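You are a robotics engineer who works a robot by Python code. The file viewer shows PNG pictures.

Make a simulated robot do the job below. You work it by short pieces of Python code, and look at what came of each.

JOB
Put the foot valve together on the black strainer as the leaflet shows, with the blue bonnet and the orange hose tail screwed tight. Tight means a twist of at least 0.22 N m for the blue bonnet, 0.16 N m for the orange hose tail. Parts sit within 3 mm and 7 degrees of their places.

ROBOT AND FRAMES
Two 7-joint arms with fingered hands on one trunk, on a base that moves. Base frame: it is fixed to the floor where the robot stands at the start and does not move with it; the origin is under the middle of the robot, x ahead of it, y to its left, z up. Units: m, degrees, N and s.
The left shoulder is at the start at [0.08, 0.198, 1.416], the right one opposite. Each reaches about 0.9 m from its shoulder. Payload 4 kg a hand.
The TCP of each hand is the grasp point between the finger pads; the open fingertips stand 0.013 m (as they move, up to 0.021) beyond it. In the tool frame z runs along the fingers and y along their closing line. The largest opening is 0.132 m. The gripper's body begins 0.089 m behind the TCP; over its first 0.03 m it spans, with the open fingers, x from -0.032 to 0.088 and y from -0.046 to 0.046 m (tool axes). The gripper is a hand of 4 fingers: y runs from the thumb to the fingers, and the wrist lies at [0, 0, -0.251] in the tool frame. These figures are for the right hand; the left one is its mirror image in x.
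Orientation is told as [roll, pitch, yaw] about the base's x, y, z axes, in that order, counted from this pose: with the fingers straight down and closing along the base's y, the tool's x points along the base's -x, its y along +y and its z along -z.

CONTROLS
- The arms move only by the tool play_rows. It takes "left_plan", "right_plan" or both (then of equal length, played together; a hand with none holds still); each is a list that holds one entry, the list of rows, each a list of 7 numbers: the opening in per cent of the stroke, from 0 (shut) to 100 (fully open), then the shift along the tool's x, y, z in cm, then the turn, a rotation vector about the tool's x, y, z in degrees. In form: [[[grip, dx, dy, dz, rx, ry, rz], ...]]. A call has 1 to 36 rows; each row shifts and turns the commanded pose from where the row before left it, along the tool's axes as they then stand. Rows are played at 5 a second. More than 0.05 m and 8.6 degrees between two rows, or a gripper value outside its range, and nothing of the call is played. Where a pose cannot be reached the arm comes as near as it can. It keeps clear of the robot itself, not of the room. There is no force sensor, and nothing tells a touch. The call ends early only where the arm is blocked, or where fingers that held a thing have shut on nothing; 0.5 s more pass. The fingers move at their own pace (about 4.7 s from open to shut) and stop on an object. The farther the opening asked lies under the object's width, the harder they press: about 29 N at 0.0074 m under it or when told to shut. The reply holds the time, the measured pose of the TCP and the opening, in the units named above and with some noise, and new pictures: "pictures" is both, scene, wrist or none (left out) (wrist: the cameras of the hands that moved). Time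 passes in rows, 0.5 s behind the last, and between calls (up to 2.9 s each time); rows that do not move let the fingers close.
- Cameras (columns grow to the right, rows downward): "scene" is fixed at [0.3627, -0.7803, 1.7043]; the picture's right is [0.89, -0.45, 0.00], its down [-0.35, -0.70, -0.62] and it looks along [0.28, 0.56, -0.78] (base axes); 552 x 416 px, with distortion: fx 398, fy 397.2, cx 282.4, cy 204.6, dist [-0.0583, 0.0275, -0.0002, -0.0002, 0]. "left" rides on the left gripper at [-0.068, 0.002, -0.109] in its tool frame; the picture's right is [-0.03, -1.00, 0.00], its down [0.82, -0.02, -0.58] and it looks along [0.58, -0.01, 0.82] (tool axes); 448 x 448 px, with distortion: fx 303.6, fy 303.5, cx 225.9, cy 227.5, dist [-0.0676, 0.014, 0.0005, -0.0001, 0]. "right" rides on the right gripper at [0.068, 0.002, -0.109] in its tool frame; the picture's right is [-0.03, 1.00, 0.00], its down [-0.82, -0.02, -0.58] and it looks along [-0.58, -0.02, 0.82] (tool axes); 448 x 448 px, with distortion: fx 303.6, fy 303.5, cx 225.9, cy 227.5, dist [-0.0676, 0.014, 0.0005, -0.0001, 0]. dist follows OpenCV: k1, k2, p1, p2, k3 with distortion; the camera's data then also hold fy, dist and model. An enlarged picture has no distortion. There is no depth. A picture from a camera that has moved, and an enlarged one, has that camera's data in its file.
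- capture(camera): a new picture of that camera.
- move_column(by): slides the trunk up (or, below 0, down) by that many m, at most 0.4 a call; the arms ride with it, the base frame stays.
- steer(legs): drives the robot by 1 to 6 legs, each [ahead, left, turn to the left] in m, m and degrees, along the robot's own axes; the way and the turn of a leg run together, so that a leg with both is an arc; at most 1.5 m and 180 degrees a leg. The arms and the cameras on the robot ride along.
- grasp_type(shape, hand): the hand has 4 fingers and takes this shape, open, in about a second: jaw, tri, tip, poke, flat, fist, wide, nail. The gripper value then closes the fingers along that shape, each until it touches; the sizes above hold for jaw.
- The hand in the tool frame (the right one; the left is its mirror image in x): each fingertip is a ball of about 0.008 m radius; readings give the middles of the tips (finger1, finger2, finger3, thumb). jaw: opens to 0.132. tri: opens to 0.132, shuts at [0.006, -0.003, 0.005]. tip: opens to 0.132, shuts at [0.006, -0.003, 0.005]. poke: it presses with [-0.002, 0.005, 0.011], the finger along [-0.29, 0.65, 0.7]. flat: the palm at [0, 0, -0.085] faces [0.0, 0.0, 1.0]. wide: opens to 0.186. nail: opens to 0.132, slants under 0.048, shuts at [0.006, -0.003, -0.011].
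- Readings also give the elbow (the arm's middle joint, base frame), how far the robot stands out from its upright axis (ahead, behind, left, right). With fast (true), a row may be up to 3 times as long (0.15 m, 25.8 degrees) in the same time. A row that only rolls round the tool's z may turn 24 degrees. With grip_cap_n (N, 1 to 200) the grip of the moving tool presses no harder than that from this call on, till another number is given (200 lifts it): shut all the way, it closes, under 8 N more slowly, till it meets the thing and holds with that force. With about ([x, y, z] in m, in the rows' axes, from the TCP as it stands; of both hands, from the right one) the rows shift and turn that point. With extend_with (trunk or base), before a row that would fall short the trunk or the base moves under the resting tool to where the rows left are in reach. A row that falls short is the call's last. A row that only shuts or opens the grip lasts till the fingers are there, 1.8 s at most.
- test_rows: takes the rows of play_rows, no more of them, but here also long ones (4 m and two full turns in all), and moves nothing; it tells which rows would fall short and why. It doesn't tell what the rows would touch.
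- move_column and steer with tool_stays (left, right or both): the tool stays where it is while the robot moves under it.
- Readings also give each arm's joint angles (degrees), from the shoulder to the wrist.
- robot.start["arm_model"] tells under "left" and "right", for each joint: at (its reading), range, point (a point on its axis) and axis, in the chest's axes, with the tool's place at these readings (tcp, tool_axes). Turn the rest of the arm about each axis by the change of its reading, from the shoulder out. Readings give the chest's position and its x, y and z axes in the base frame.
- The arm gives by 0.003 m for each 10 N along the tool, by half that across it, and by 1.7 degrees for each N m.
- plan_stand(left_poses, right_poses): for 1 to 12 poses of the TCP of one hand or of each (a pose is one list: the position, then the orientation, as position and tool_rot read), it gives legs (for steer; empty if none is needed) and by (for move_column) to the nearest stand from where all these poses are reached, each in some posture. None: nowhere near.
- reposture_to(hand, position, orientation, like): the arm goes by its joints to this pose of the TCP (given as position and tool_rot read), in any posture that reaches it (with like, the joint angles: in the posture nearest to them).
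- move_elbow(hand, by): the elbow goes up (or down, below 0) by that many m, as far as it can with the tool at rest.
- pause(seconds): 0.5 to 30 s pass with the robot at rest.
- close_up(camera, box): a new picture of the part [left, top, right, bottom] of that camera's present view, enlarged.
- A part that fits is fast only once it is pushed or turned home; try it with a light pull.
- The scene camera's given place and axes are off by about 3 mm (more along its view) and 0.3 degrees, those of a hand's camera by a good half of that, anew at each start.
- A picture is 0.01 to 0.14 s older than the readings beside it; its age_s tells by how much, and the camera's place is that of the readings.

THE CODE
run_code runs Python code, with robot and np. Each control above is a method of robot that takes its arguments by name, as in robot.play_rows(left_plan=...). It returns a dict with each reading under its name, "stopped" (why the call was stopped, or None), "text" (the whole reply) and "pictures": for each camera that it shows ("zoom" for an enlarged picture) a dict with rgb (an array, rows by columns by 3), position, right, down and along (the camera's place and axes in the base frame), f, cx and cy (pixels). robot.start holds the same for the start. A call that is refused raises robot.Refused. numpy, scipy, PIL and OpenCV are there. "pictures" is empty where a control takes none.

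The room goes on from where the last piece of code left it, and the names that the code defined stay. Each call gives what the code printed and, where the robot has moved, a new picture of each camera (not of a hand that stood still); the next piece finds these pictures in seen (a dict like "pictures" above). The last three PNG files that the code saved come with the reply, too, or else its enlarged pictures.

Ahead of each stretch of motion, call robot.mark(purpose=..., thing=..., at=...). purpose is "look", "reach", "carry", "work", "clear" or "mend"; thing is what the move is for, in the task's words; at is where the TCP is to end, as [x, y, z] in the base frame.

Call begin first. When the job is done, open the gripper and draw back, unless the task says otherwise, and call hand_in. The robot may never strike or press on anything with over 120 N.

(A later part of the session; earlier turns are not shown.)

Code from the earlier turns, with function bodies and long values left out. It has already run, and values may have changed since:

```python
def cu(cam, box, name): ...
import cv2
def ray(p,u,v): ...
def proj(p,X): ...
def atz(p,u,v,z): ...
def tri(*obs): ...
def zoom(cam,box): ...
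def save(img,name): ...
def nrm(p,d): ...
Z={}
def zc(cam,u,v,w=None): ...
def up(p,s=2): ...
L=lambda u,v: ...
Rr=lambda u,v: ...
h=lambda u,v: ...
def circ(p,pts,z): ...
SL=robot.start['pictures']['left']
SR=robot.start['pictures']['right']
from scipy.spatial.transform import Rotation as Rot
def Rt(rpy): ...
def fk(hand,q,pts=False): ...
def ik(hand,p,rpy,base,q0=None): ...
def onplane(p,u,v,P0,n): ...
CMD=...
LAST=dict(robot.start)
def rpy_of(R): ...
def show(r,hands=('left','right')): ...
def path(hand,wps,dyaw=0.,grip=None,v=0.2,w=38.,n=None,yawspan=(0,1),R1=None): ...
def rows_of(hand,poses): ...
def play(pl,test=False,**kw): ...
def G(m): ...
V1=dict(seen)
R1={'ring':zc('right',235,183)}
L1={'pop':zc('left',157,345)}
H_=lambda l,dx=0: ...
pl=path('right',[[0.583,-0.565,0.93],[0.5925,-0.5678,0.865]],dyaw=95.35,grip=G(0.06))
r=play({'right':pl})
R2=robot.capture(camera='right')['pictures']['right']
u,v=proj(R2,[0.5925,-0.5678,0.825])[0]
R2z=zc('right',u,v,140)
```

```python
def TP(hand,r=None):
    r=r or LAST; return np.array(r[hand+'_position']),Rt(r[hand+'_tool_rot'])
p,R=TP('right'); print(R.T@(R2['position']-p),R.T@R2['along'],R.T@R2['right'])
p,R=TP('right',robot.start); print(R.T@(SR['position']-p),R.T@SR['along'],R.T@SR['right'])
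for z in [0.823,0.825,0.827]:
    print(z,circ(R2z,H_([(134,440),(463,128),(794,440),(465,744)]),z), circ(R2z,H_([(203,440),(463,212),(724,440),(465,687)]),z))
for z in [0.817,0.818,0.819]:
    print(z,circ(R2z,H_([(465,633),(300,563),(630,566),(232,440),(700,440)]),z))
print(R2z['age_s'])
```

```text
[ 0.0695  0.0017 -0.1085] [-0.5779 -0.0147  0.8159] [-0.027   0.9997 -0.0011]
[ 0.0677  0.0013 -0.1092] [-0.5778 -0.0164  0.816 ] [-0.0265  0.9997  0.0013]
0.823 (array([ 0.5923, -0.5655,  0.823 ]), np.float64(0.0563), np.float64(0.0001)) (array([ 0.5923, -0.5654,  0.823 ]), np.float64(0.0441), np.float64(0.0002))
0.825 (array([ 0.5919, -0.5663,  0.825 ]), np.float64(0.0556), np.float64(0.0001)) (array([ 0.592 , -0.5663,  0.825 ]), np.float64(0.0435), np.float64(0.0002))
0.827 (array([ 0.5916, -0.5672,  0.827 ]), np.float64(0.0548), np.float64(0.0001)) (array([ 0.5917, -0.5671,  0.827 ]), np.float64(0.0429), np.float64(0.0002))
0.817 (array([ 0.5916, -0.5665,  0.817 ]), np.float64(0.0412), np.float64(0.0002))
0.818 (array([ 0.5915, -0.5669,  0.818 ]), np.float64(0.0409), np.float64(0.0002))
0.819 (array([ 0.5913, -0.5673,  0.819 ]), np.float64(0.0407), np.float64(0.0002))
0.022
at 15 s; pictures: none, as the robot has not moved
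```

```python
p,R=TP('right')
tips=np.array([[.018,.0376,.005],[-.018,.0376,.005],[-.018,-.0376,.005],[.018,-.0376,.005]])
print(proj(R2,R2['position']+(tips-np.array([.068,.002,-.109]))@R.T))
PAIRS={'right':[(TP('right',robot.start),SR),(TP('right'),R2)],'left':[(TP('left',robot.start),SL)]}
pl=path('right',[[0.5920,-0.5682,0.8308]],v=0.06)
pl+=[pl[-1]]
pl+=[(pl[-1][0],pl[-1][1],G(0.036))]*2
r=play({'right':pl},grip_cap_n=8); print(r['right_fingertips'])
def snap(hand):
    p=robot.capture(camera=hand)['pictures'][hand]; PAIRS[hand].append((TP(hand),p)); return p
R3=snap('right')
R3z=zc('right',225,200,220); save(up(R3z),'a.png')
save(up(zc('scene',333,349)),'b.png')
```

```text
[[317.103  163.2946]
 [306.1795 234.8127]
 [147.0268 238.3434]
 [131.6748 168.0404]]
stopped: None t 16.9
right [0.5927, -0.5683, 0.8335] [0.0, 0.2, 69.7] gap 0.0423 q [26.7, -24.0, 42.1, 71.6, 144.8, 109.1, -66.9] | cmd [ 0.592  -0.5682  0.8308] [ 0.  0. 70.]
[[0.0176, 0.0278, 0.0036], [-0.0175, 0.0281, 0.0044], [-0.0171, -0.0283, 0.0042], [0.0192, -0.0283, 0.0049]]
at 17 s; pictures: scene, right, a.png, b.png
```

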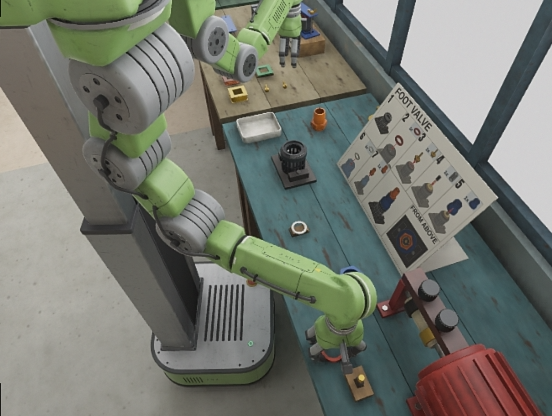

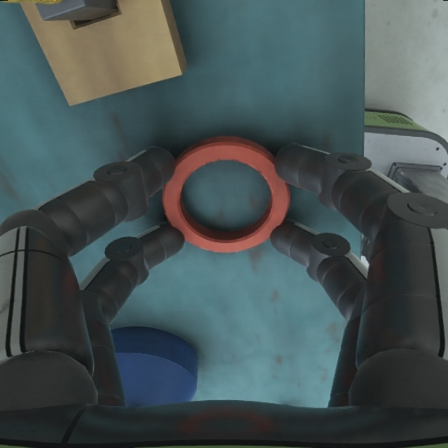

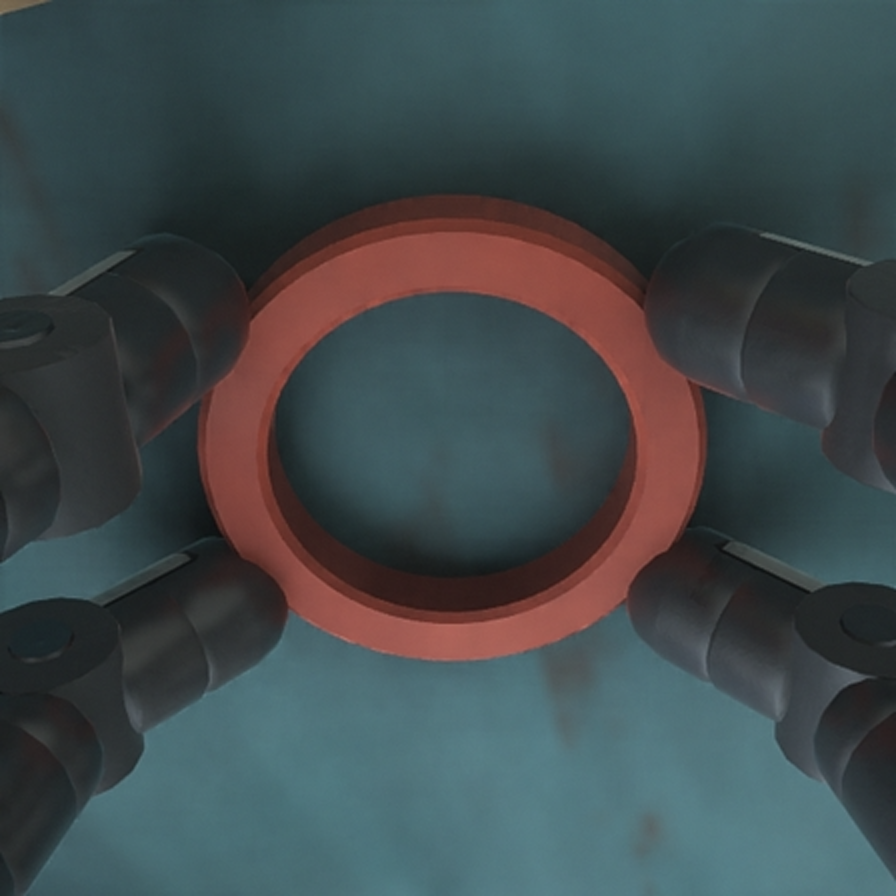

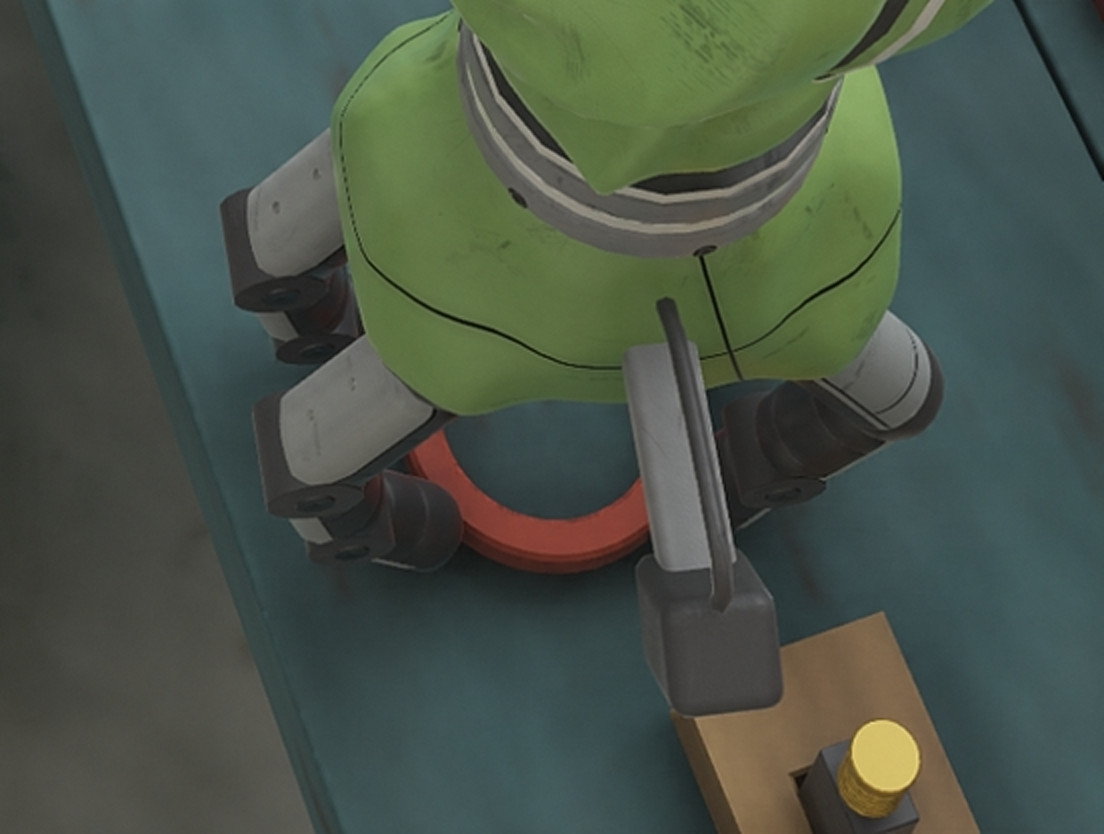

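```python
def CR(p): return np.c_[p['right'],p['down'],p['along']]
MOUNT={}
def fitmount(hand):
    ts=[R.T@(c['position']-p) for (p,R),c in PAIRS[hand]]
    Rs=Rot.from_matrix([R.T@CR(c) for (p,R),c in PAIRS[hand]])
    nom=np.array([.068 if hand=='right' else -.068,.002,-.109])
    MOUNT[hand]=(np.clip(np.mean(ts,0),nom-.0005,nom+.0005),Rs.mean().as_matrix()); return np.array(ts)
print(fitmount('right'),fitmount('left'))
def toolpose(hand,c):
    t,Rm=MOUNT[hand]; R=Rot.from_matrix(CR(c)).as_matrix()@Rm.T; return c['position']-R@t,R
def circd(p,pts,D,z0=0.85):
    a=circ(p,pts,z0); 
    P=np.array([atz(p,u,v,z0)[:2] for u,v in pts]); d=2*np.linalg.norm(P-a[0][:2],axis=1).mean()
    z=p['position'][2]-(p['position'][2]-z0)*D/d
    return circ(p,pts,z)
for c in (R2,R3):
    p,R=toolpose('right',c); print(p,rpy_of(R))
c=circd(R3z,H_([(206,445),(452,232),(699,445),(452,660)]),0.0544);print(c,R.T@(c[0]-p))
print(circ(R3z,H_([(206,445),(452,232),(699,445),(452,660)]),0.827))
```

```text
[[ 0.0677  0.0013 -0.1092]
 [ 0.0695  0.0017 -0.1085]
 [ 0.0691  0.0024 -0.1083]] [[-0.0678  0.0007 -0.109 ]]
[ 0.5914 -0.5661  0.8655] [ 0.3479  0.0479 69.6715]
[ 0.5917 -0.5688  0.833 ] [ 0.0441  0.298  69.7287]
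(array([ 0.5919, -0.5681,  0.8261]), np.float64(0.0544), np.float64(0.0)) [-0.0007  0.      0.0069]
(array([ 0.5917, -0.5686,  0.827 ]), np.float64(0.054), np.float64(0.0))
at 17 s; pictures: none, as the robot has not moved
```

```python
robot.mark(purpose='carry',thing='red seat ring',at=[0.77,-0.042,0.923])
r=play({'right':path('right',[[0.5920,-0.5682,0.855]],v=0.05)}); print(r['right_fingertips'])
R4=snap('right')
R4z=zc('right',225,200,220); save(up(R4z),'a.png'); print(toolpose('right',R4)[0])
```

```text
stopped: None t 18.1
right [0.5912, -0.5675, 0.8551] [0.2, 0.1, 69.6] gap 0.0414 q [26.7, -26.2, 45.4, 73.7, 142.2, 114.0, -69.3] | cmd [ 0.592  -0.5682  0.855 ] [ 0.  0. 70.]
[[0.0178, 0.0276, 0.0051], [-0.0182, 0.0281, 0.0051], [-0.0171, -0.0283, 0.0042], [0.0192, -0.0283, 0.0049]]
[ 0.5914 -0.5669  0.8541]
at 18 s; pictures: scene, right, a.png
```

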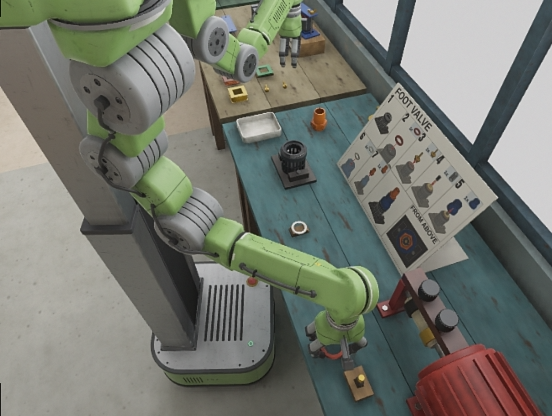

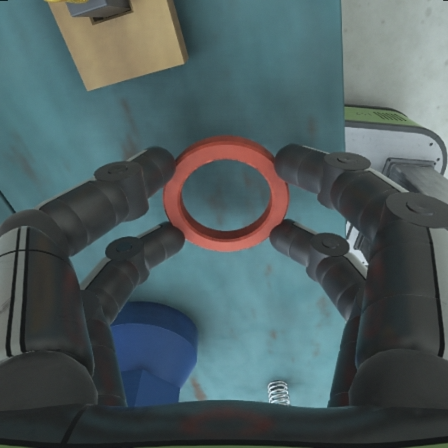

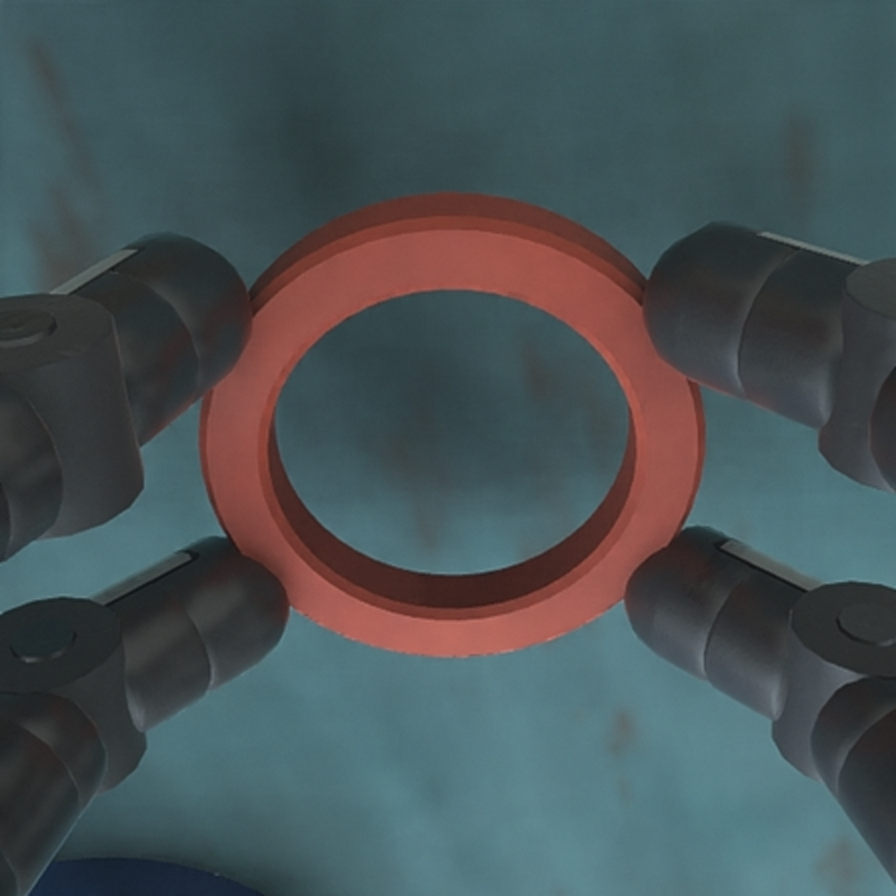

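```python
pl=path('right',[[0.597,-0.53,0.94],[0.66,-0.33,0.975],[0.755,-0.085,0.972],[0.77,-0.042,0.945]],dyaw=15,v=0.2)
r=play({'right':pl},test=True)
if 'short' not in r['text']:
    r=play({'right':pl})
    R5=snap('right'); R5z=zc('right',225,185,220); save(up(R5z),'a.png')
    S5=zc('scene',293,150); save(up(S5),'b.png')
```

```text
21 every row is in reach
right fingertips at the last pose, as now bent (base frame): [[0.74, -0.056, 0.94], [0.743, -0.02, 0.94], [0.799, -0.025, 0.941], [0.796, -0.062, 0.94]]
clock: 20.7
left_position: [0.9168, 0.2657, 0.9906]
left_tool_rot: [0.2, -0.1, 144.4]
left_finger_gap: 0.0496
left_shape: jaw
left_fingertips: [[-0.0173, 0.0327, 0.0045], [0.0175, 0.0326, 0.0051], [0.0184, -0.0332, 0.0059], [-0.0178, -0.0324, 0.0047]]
left_joint angles: [57.5, 2.7, 31.6, 83.5, 106.4, 163.3, -51.3]
left_elbow: [0.6752, 0.1127, 1.1293]
right_position: [0.612, -0.4746, 0.9595]
right_tool_rot: [-0.3, 0.4, 73.5]
right_finger_gap: 0.0412
right_shape: jaw
right_fingertips: [[0.0178, 0.0276, 0.0051], [-0.0182, 0.0281, 0.0051], [-0.0171, -0.0283, 0.0042], [0.0192, -0.0283, 0.0049]]
right_joint angles: [11.1, -41.6, 57.7, 93.8, 125.3, 140.7, -74.6]
right_elbow: [0.3646, -0.2955, 1.1366]
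right joints allow a turn about the tool's z of: [260.0, 0.0]
trunk travel left (down, up): [-0.824, 0.016]
robot x, y, heading: [0.4039, -0.1005, -25.4]
stands out: [0.417, 0.275, 0.623, 0.345]
chest position: [0.4065, -0.1012, 1.4179]
chest axes: [[0.9033, -0.4291, -0.0013], [0.4291, 0.9033, -0.0006], [0.0014, 0.0, 1.0]]
stopped in row 9 (right hand): the arm was blocked; the commanded pose is now the measured one
stopped: stopped in row 9 (right hand): the arm was blocked; the commanded pose is now the measured one t 20.7
right [0.612, -0.4746, 0.9595] [-0.3, 0.4, 73.5] gap 0.0412 q [11.1, -41.6, 57.7, 93.8, 125.3, 140.7, -74.6] | cmd [ 0.77  -0.042  0.945] [ 0.  0. 85.]
at 21 s; pictures: scene, right, a.png, b.png
```

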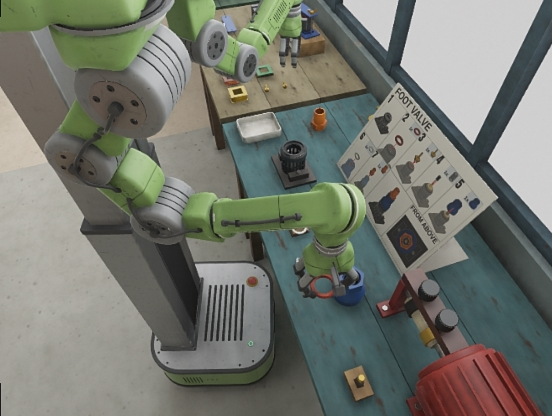

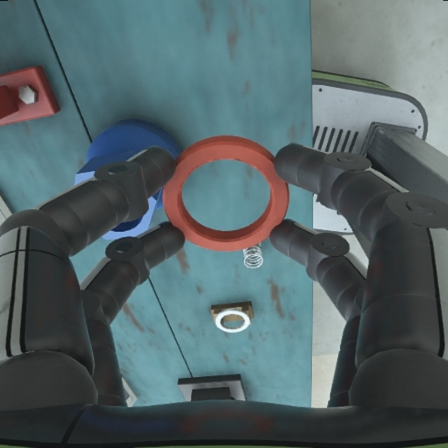

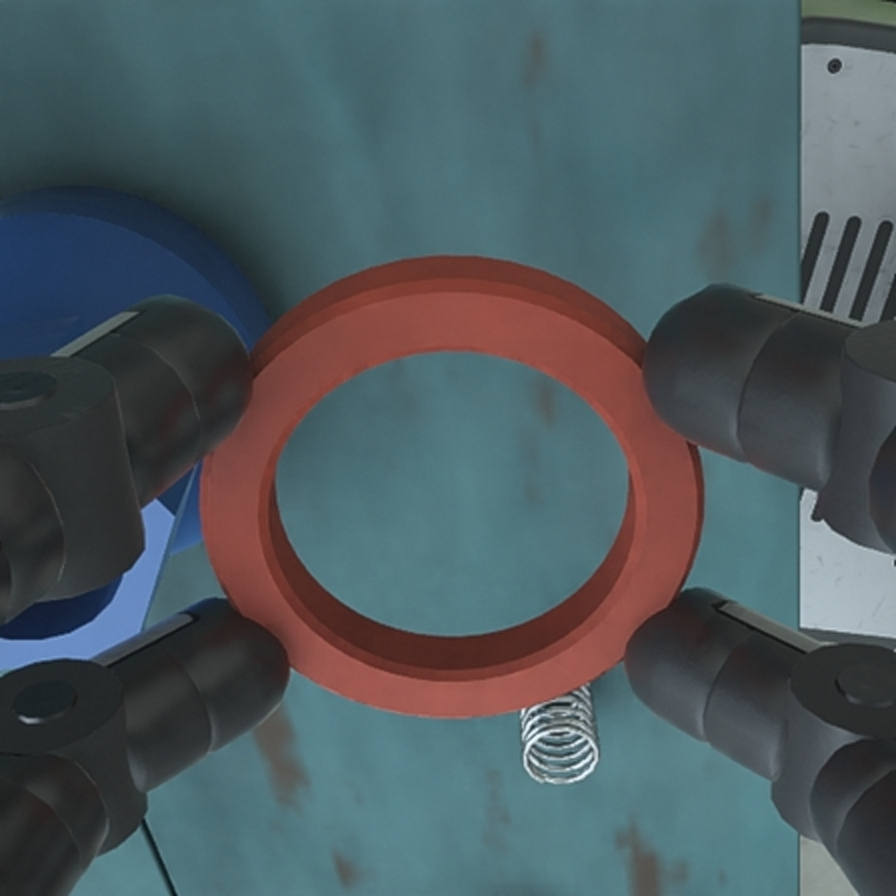

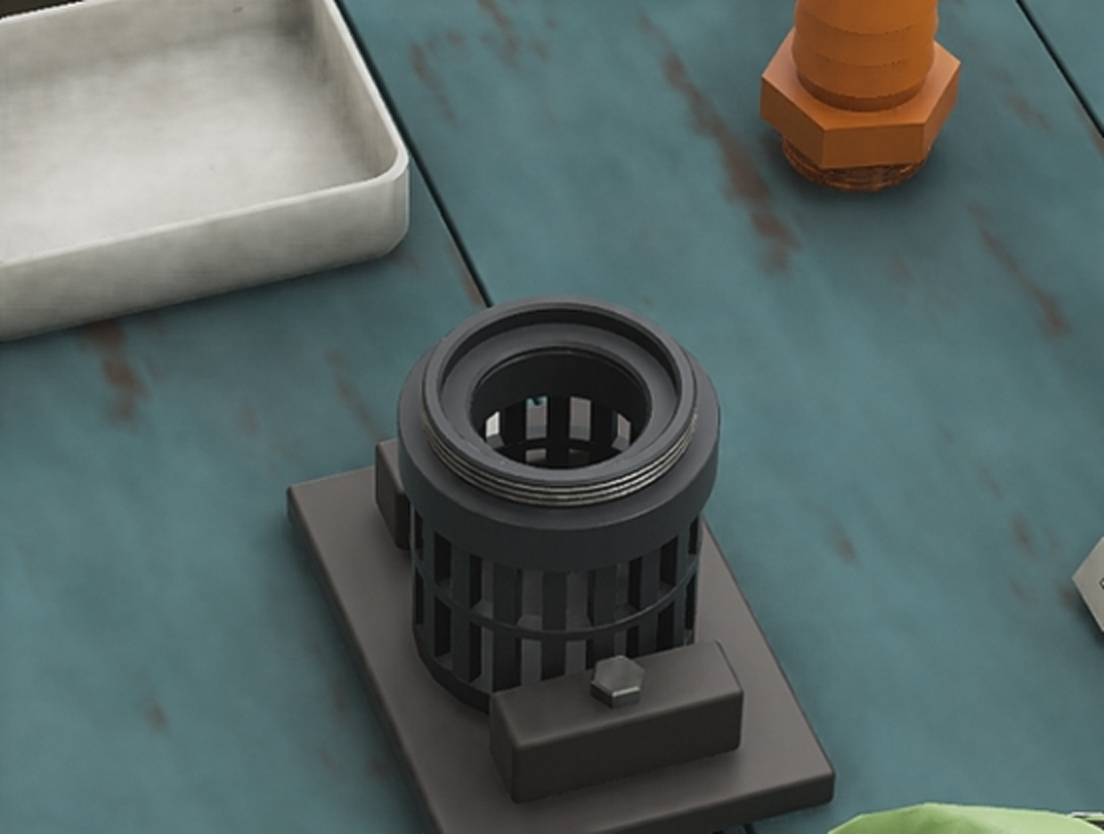

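```python
save(up(zoom('scene',[0,60,240,260])),'a.png')
print(fk('right',LAST['right_joint angles'],pts=True))
for i in range(4,11): print(i+1,pl[i][0])
```

```text
[[ 0.0775 -0.196   0.0975]
 [ 0.0777 -0.1961 -0.0025]
 [-0.0316 -0.1748 -0.1283]
 [ 0.0483 -0.1905 -0.2795]
 [ 0.1505 -0.2106 -0.28  ]
 [ 0.3418 -0.248  -0.2091]
 [ 0.3426 -0.2485 -0.2791]]
5 [ 0.5977 -0.5259  0.9422]
6 [ 0.6043 -0.4984  0.9527]
7 [ 0.6147 -0.4634  0.9614]
8 [ 0.6276 -0.424   0.9681]
9 [ 0.6415 -0.3831  0.9726]
10 [ 0.6553 -0.3437  0.9748]
11 [ 0.6681 -0.3074  0.975 ]
at 21 s; pictures: a.png
```

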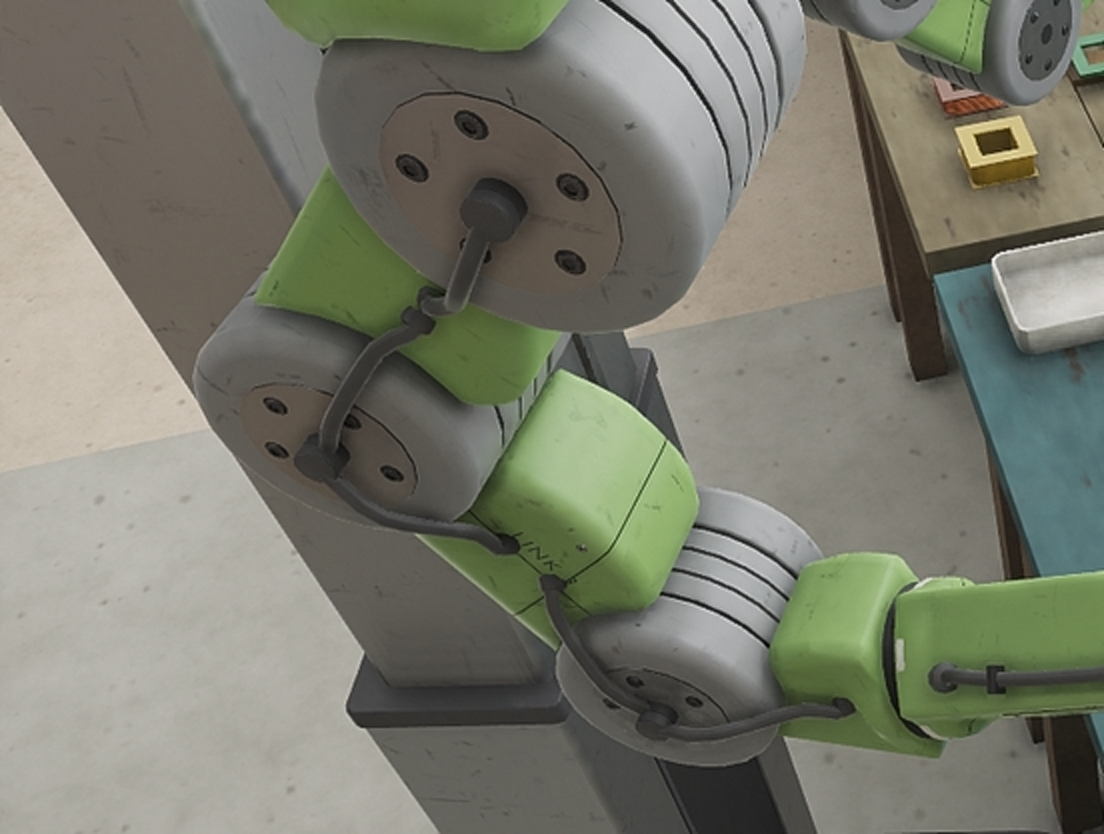

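```python
fitmount('right'); pc,Rc=toolpose('right',R5); print(pc,rpy_of(Rc))
def resync(hand,c):
    p,R=TP(hand); pc,Rc=toolpose(hand,c)
    CMD[hand][0]=(p+pc)/2; CMD[hand][1]=Rot.from_matrix([R,Rc]).mean().as_matrix()
resync('right',R5)
pl=path('right',[[0.69,-0.44,0.968],[0.765,-0.28,0.972],[0.77,-0.10,0.968],[0.77,-0.042,0.945]],dyaw=11.5,v=0.17,R1=Rt([0,0,85]))
r=play({'right':pl},test=True)
if 'short' not in r['text']:
    r=play({'right':pl})
    R5=snap('right'); R5z=zc('right',225,185,220); save(up(R5z),'a.png')
    S5=zc('scene',293,150); save(up(S5),'b.png')
```

```text
[ 0.6115 -0.4758  0.96  ] [-0.4236  0.4571 73.5261]
21 every row is in reach
right fingertips at the last pose, as now bent (base frame): [[0.739, -0.057, 0.941], [0.742, -0.021, 0.941], [0.798, -0.026, 0.942], [0.795, -0.063, 0.941]]
clock: 23.3
left_position: [0.918, 0.2671, 0.9902]
left_tool_rot: [0.2, -0.1, 144.4]
left_finger_gap: 0.0496
left_shape: jaw
left_fingertips: [[-0.0173, 0.0327, 0.0045], [0.0175, 0.0326, 0.0051], [0.0184, -0.0332, 0.0059], [-0.0178, -0.0324, 0.0047]]
left_joint angles: [57.6, 2.5, 31.7, 83.6, 106.3, 163.4, -51.4]
left_elbow: [0.6752, 0.1127, 1.1293]
right_position: [0.7652, -0.2575, 0.9717]
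right_tool_rot: [-0.2, 0.2, 80.0]
right_finger_gap: 0.0364
right_shape: jaw
right_fingertips: [[0.0175, 0.0261, 0.0051], [-0.0182, 0.0256, 0.0048], [-0.0183, -0.025, 0.0049], [0.0185, -0.0249, 0.0052]]
right_joint angles: [-34.0, -15.9, 50.2, 78.4, 119.9, 147.6, -41.4]
right_elbow: [0.4719, -0.3015, 1.1319]
right joints allow a turn about the tool's z of: [220.0, -150.0]
trunk travel left (down, up): [-0.825, 0.015]
robot x, y, heading: [0.4039, -0.1005, -25.4]
stands out: [0.463, 0.275, 0.624, 0.301]
chest position: [0.4072, -0.0992, 1.4185]
chest axes: [[0.9032, -0.4291, -0.0012], [0.4291, 0.9032, -0.0018], [0.0019, 0.0012, 1.0]]
stopped in row 12 (right hand): the held thing left the tool; the commanded pose is now the measured one
stopped: stopped in row 12 (right hand): the held thing left the tool; the commanded pose is now the measured one t 23.3
right [0.7652, -0.2575, 0.9717] [-0.2, 0.2, 80.0] gap 0.0364 q [-34.0, -15.9, 50.2, 78.4, 119.9, 147.6, -41.4] | cmd [ 0.77  -0.042  0.945] [ 0.  0. 85.]
at 23 s; pictures: scene, right, a.png, b.png
```

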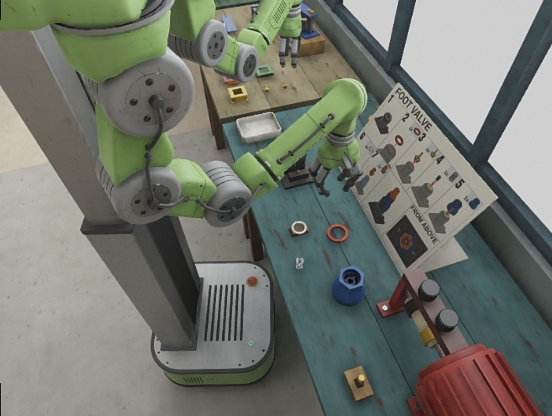

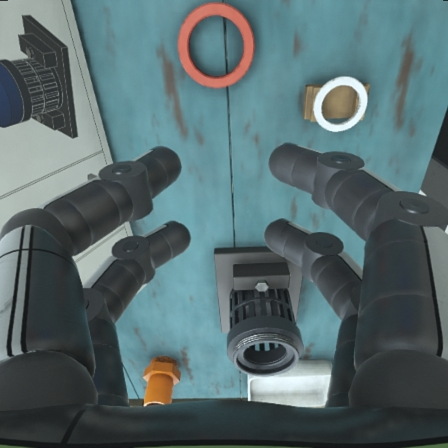

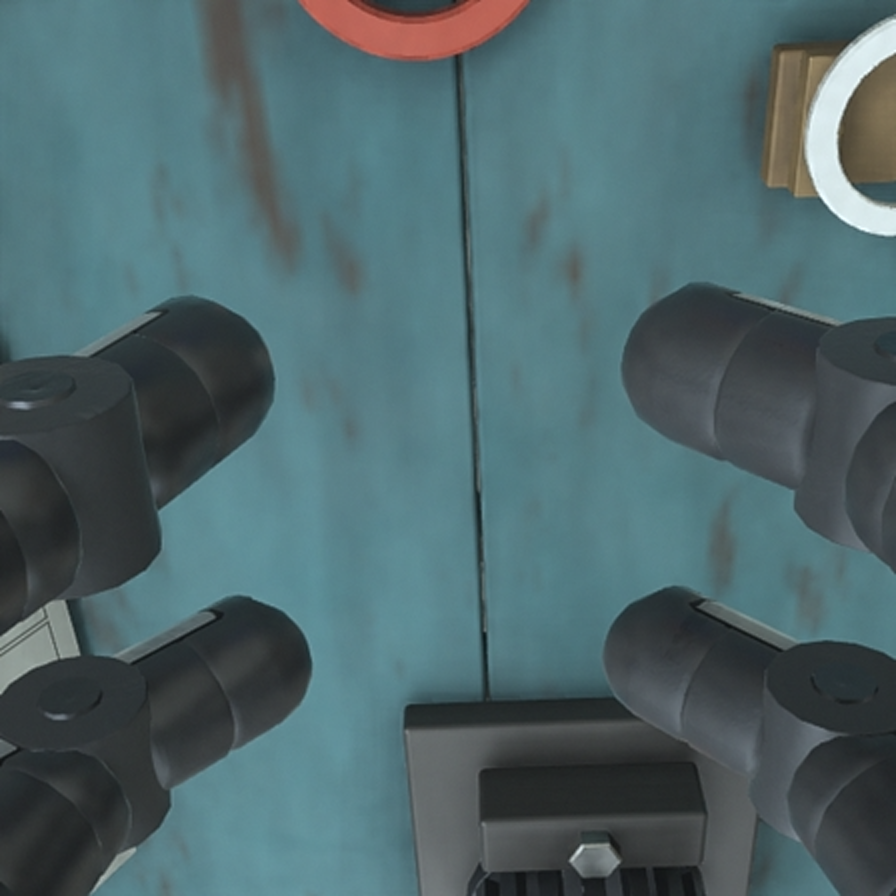

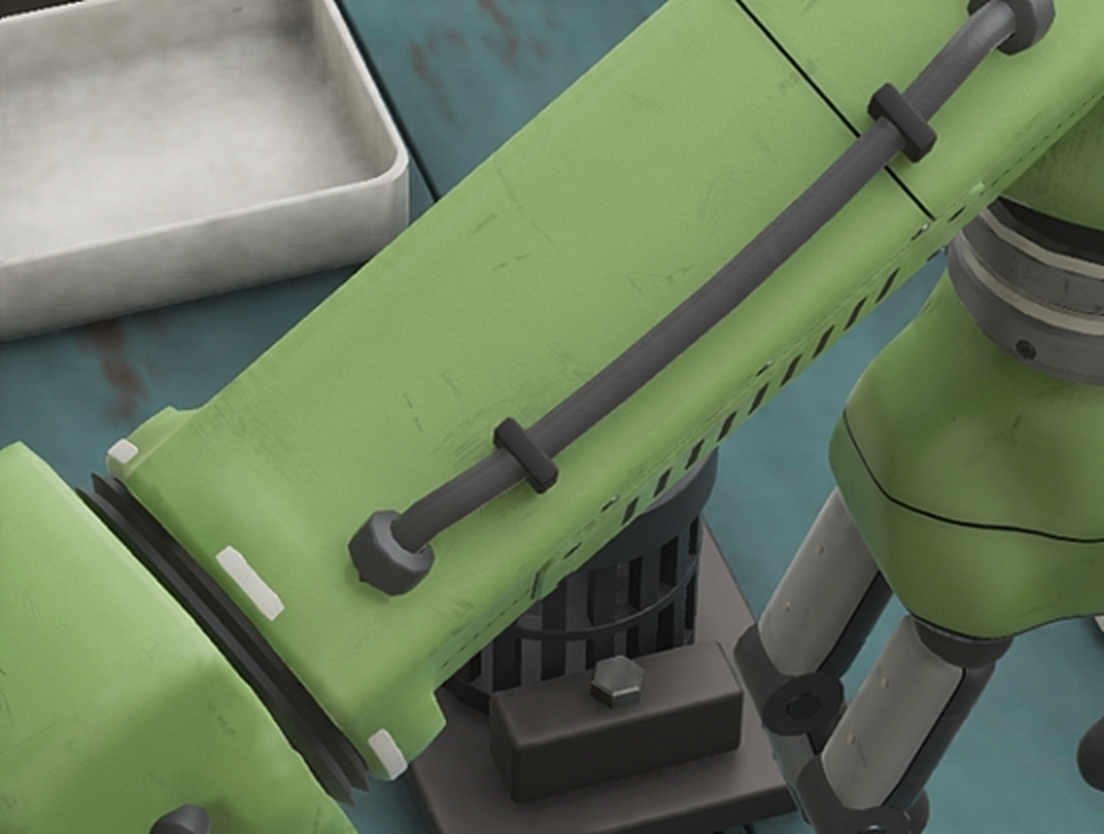

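```python
fitmount('right'); resync('right',R5); print(CMD['right'][0],rpy_of(CMD['right'][1]))
R6={'ring':zc('right',216,46,92),'strainer':zc('right',264,345,92),'washer':zc('right',340,104,75)}
save(np.hstack([up(R6['ring']),up(R6['strainer'])]),'a.png')
def crop(p,b,s): return cv2.resize(np.asarray(p['rgb'])[b[1]:b[3],b[0]:b[2]],None,fx=s,fy=s,interpolation=cv2.INTER_CUBIC)
save(np.hstack([crop(SR,[10,130,110,270],8),crop(SR,[345,130,445,270],8)]),'b.png')
g=lambda a:(255*(a/255.)**0.6).astype(np.uint8)
save(g(crop(R4z,[40,80,400,350],4)),'c.png')
```

```text
[ 0.7648 -0.2574  0.9719] [-0.1863  0.196  80.0032]
at 23 s; pictures: a.png, b.png, c.png
```

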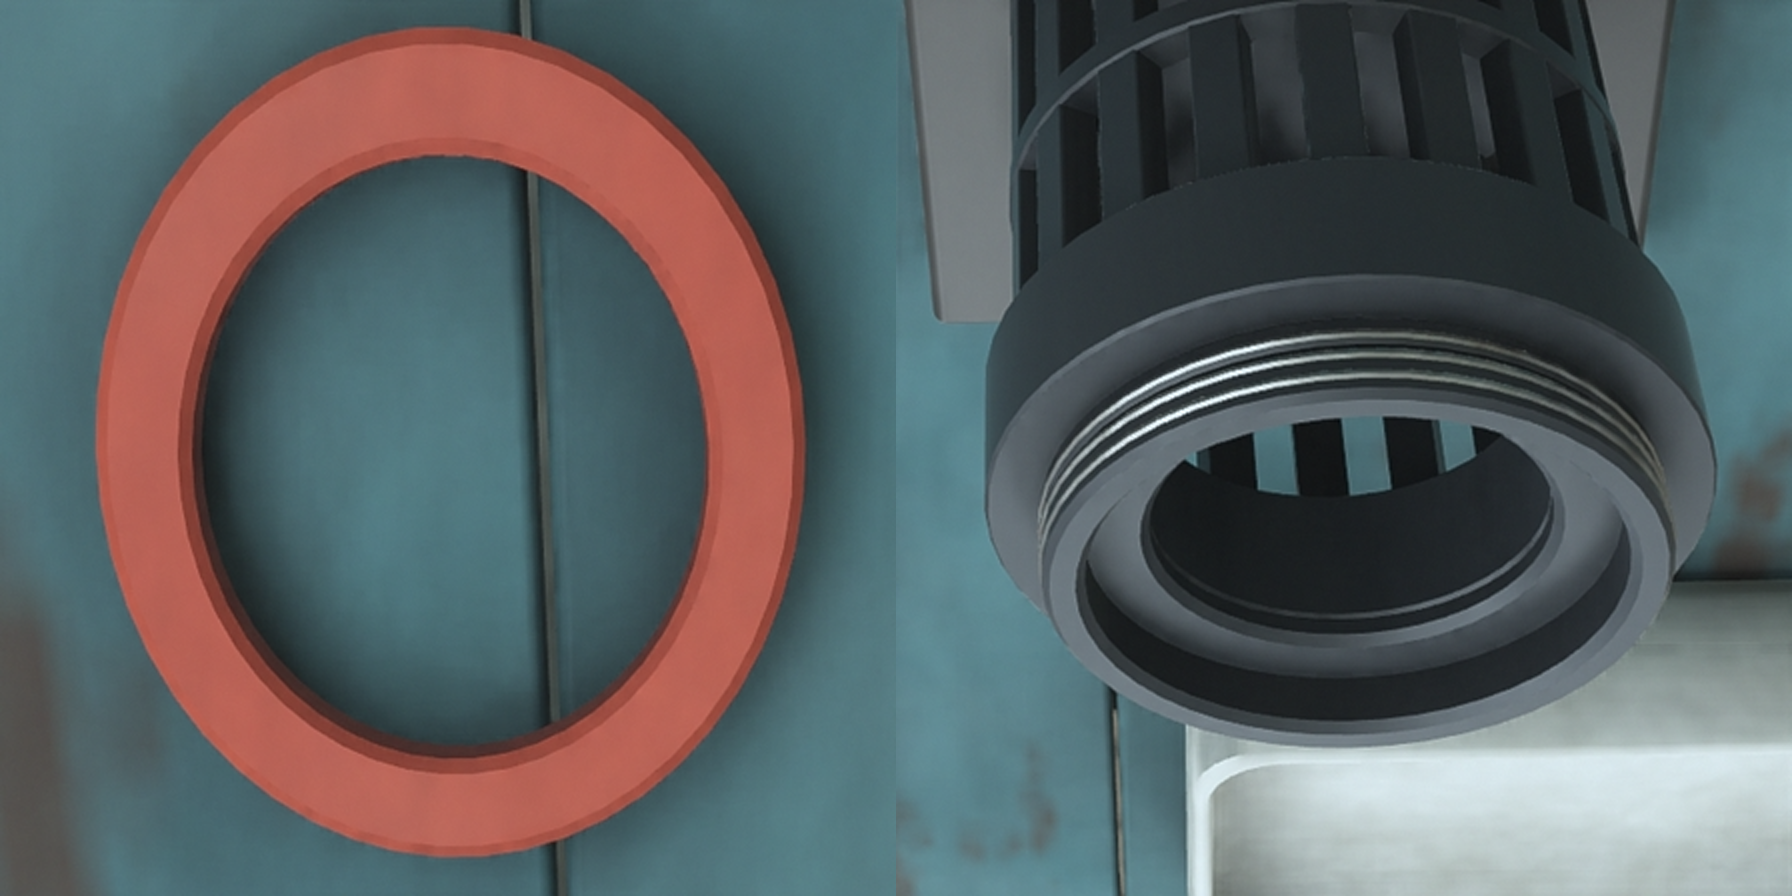

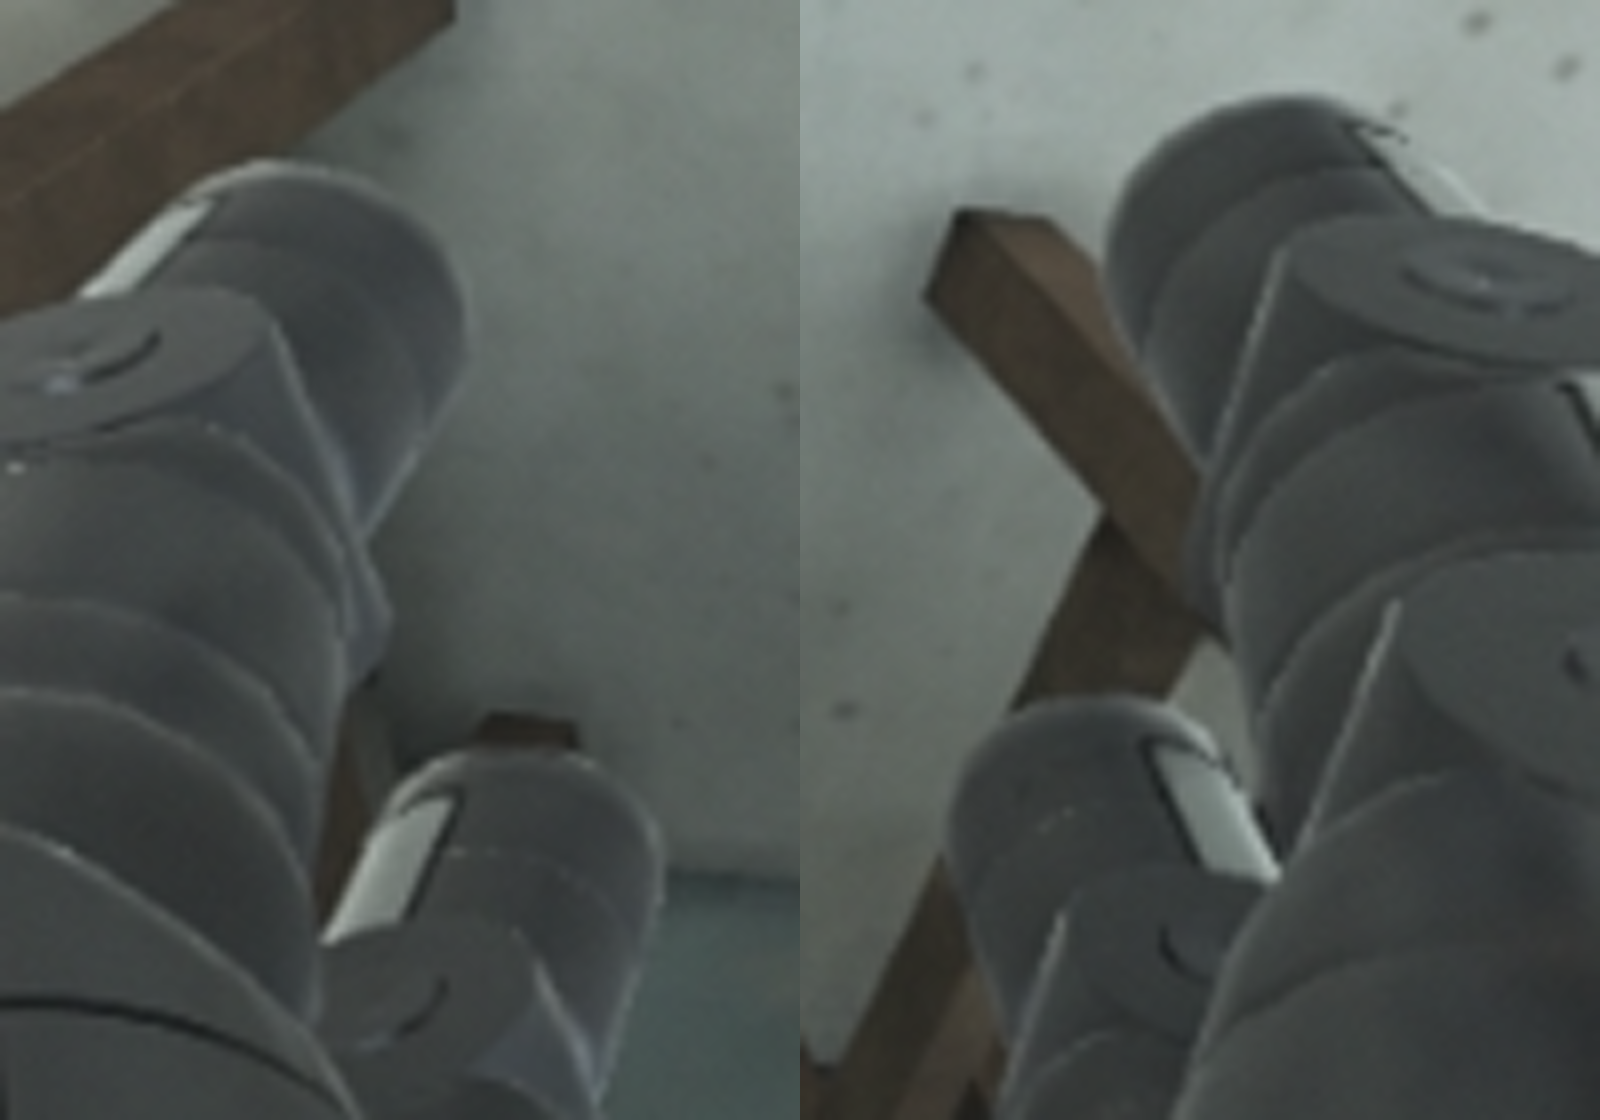

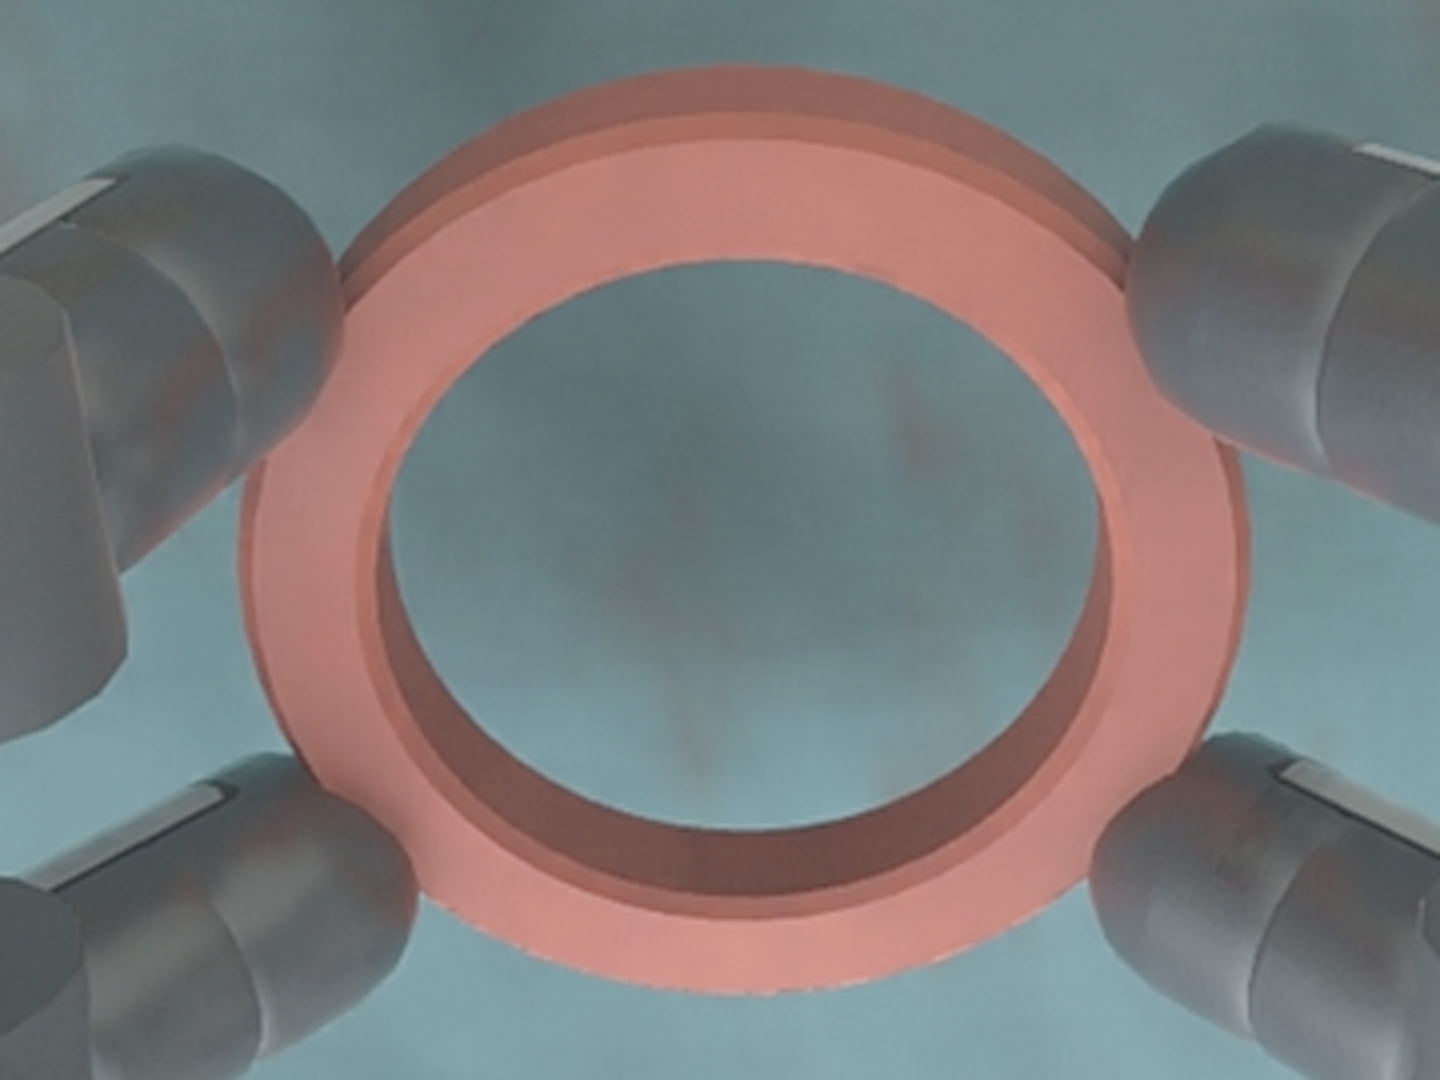

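```python
c=circd(R6['ring'],H_([(107,440),(445,43),(792,440),(452,846)]),0.0544);print(c)
print(circ(R6['ring'],H_([(107,440),(445,43),(792,440),(452,846)]),0.826))
st=R6['strainer']
for z in [0.906,0.909,0.912]:
    print(z,'recess',circ(st,H_([(1076,578),(1360,417),(1631,550),(1355,722),(1150,676),(1560,672)],896),z),'S',circ(Z['strainer'],[L(*q) for q in [(239,237),(360,155),(481,238),(360,316)]],z))
for z in [0.900,0.903,0.906]:
    print(z,'floor outer',circ(st,H_([(1086,560),(1350,679),(1622,535),(1150,632),(1560,624)],896),z),'floor inner',circ(st,H_([(1141,522),(1350,634),(1554,500),(1200,598),(1500,592)],896),z))
for z in [0.897,0.900,0.903]:
    print(z,'collar',circ(st,H_([(986,510),(1360,274),(1717,480),(1100,352),(1600,332)],896),z))
# fingertip balls in the camera frame
def ball(p,pts):
    D=np.array([ray(p,u,v)[1] for u,v in pts]); a=np.linalg.lstsq(D,np.ones(len(D)),rcond=None)[0]
    return a/np.linalg.norm(a), np.sqrt(1-1/(a@a))
p,R=toolpose('right',R4)
C=lambda l:[(40+u/4-.375,80+v/4-.375) for u,v in l]
for pts in ([(175,145),(260,172),(325,245),(344,310),(325,385),(290,430)],[(1275,123),(1190,166),(1140,225),(1127,290),(1145,365),(1190,420)],[(270,752),(345,795),(400,840),(419,890),(400,950),(360,992)],[(1240,732),(1160,775),(1110,815),(1089,870),(1105,930),(1150,975)]):
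    d,s=ball(R4z,C(pts)); dt=R.T@d; o=MOUNT['right'][0]; print(o+dt*0.008/s, [o+dt*(x-o[0])/dt[0] for x in (0.018,-0.018)])
```

```text
(array([ 0.7616, -0.3091,  0.8267]), np.float64(0.0544), np.float64(0.0))
(array([ 0.7617, -0.309 ,  0.826 ]), np.float64(0.0545), np.float64(0.0))
0.906 recess (array([ 0.7681, -0.033 ,  0.906 ]), np.float64(0.0595), np.float64(0.0008)) S (array([ 0.7719, -0.037 ,  0.906 ]), np.float64(0.058), np.float64(0.0006))
0.909 recess (array([ 0.7678, -0.038 ,  0.909 ]), np.float64(0.0585), np.float64(0.0008)) S (array([ 0.7704, -0.0398,  0.909 ]), np.float64(0.0578), np.float64(0.0006))
0.912 recess (array([ 0.7675, -0.043 ,  0.912 ]), np.float64(0.0575), np.float64(0.0007)) S (array([ 0.7688, -0.0426,  0.912 ]), np.float64(0.0576), np.float64(0.0006))
0.9 floor outer (array([ 0.7677, -0.0318,  0.9   ]), np.float64(0.0598), np.float64(0.0006)) floor inner (array([ 0.768 , -0.0345,  0.9   ]), np.float64(0.0452), np.float64(0.0005))
0.903 floor outer (array([ 0.7674, -0.0367,  0.903 ]), np.float64(0.0588), np.float64(0.0006)) floor inner (array([ 0.7678, -0.0393,  0.903 ]), np.float64(0.0445), np.float64(0.0005))
0.906 floor outer (array([ 0.7671, -0.0415,  0.906 ]), np.float64(0.0578), np.float64(0.0006)) floor inner (array([ 0.7675, -0.0441,  0.906 ]), np.float64(0.0437), np.float64(0.0005))
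0.897 collar (array([ 0.7681, -0.0324,  0.897 ]), np.float64(0.0806), np.float64(0.0009))
0.9 collar (array([ 0.7678, -0.0372,  0.9   ]), np.float64(0.0793), np.float64(0.0008))
0.903 collar (array([ 0.7675, -0.042 ,  0.903 ]), np.float64(0.078), np.float64(0.0008))
[ 0.019  -0.0278  0.0059] [array([ 0.018 , -0.0285,  0.0083]), array([-0.018 , -0.0501,  0.0915])]
[0.0191 0.0279 0.0049] [array([0.018 , 0.0285, 0.0075]), array([-0.018 ,  0.0474,  0.0902])]
[-0.0192 -0.0285  0.0073] [array([ 0.018 , -0.0156, -0.0418]), array([-0.018 , -0.0281,  0.0057])]
[-0.0187  0.0287  0.0066] [array([ 0.018 ,  0.0174, -0.0419]), array([-0.018 ,  0.0285,  0.0057])]
at 23 s; pictures: none, as the robot has not moved
```

```python
robot.mark(purpose='mend',thing='red seat ring',at=[0.786,-0.313,0.83])
r=robot.grasp_type(shape='nail',hand='right'); CMD['right'][2]=100.; show(r,['right']); print(r['right_fingertips'])
save(up(zc('scene',335,170,130)),'a.png')
```

```text
stopped: None t 24.2
right [0.7652, -0.2576, 0.9715] [-0.1, 0.2, 80.0] gap 0.125 q [-34.0, -15.8, 50.2, 78.3, 119.8, 147.7, -41.4] | cmd [ 0.7648 -0.2574  0.9719] [-0.19  0.2  80.  ]
[[0.0177, 0.0735, 0.0061], [-0.0181, 0.0732, 0.0056], [-0.018, -0.0728, 0.0059], [0.0193, -0.0728, 0.0066]]
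at 24 s; pictures: scene, right, a.png
```

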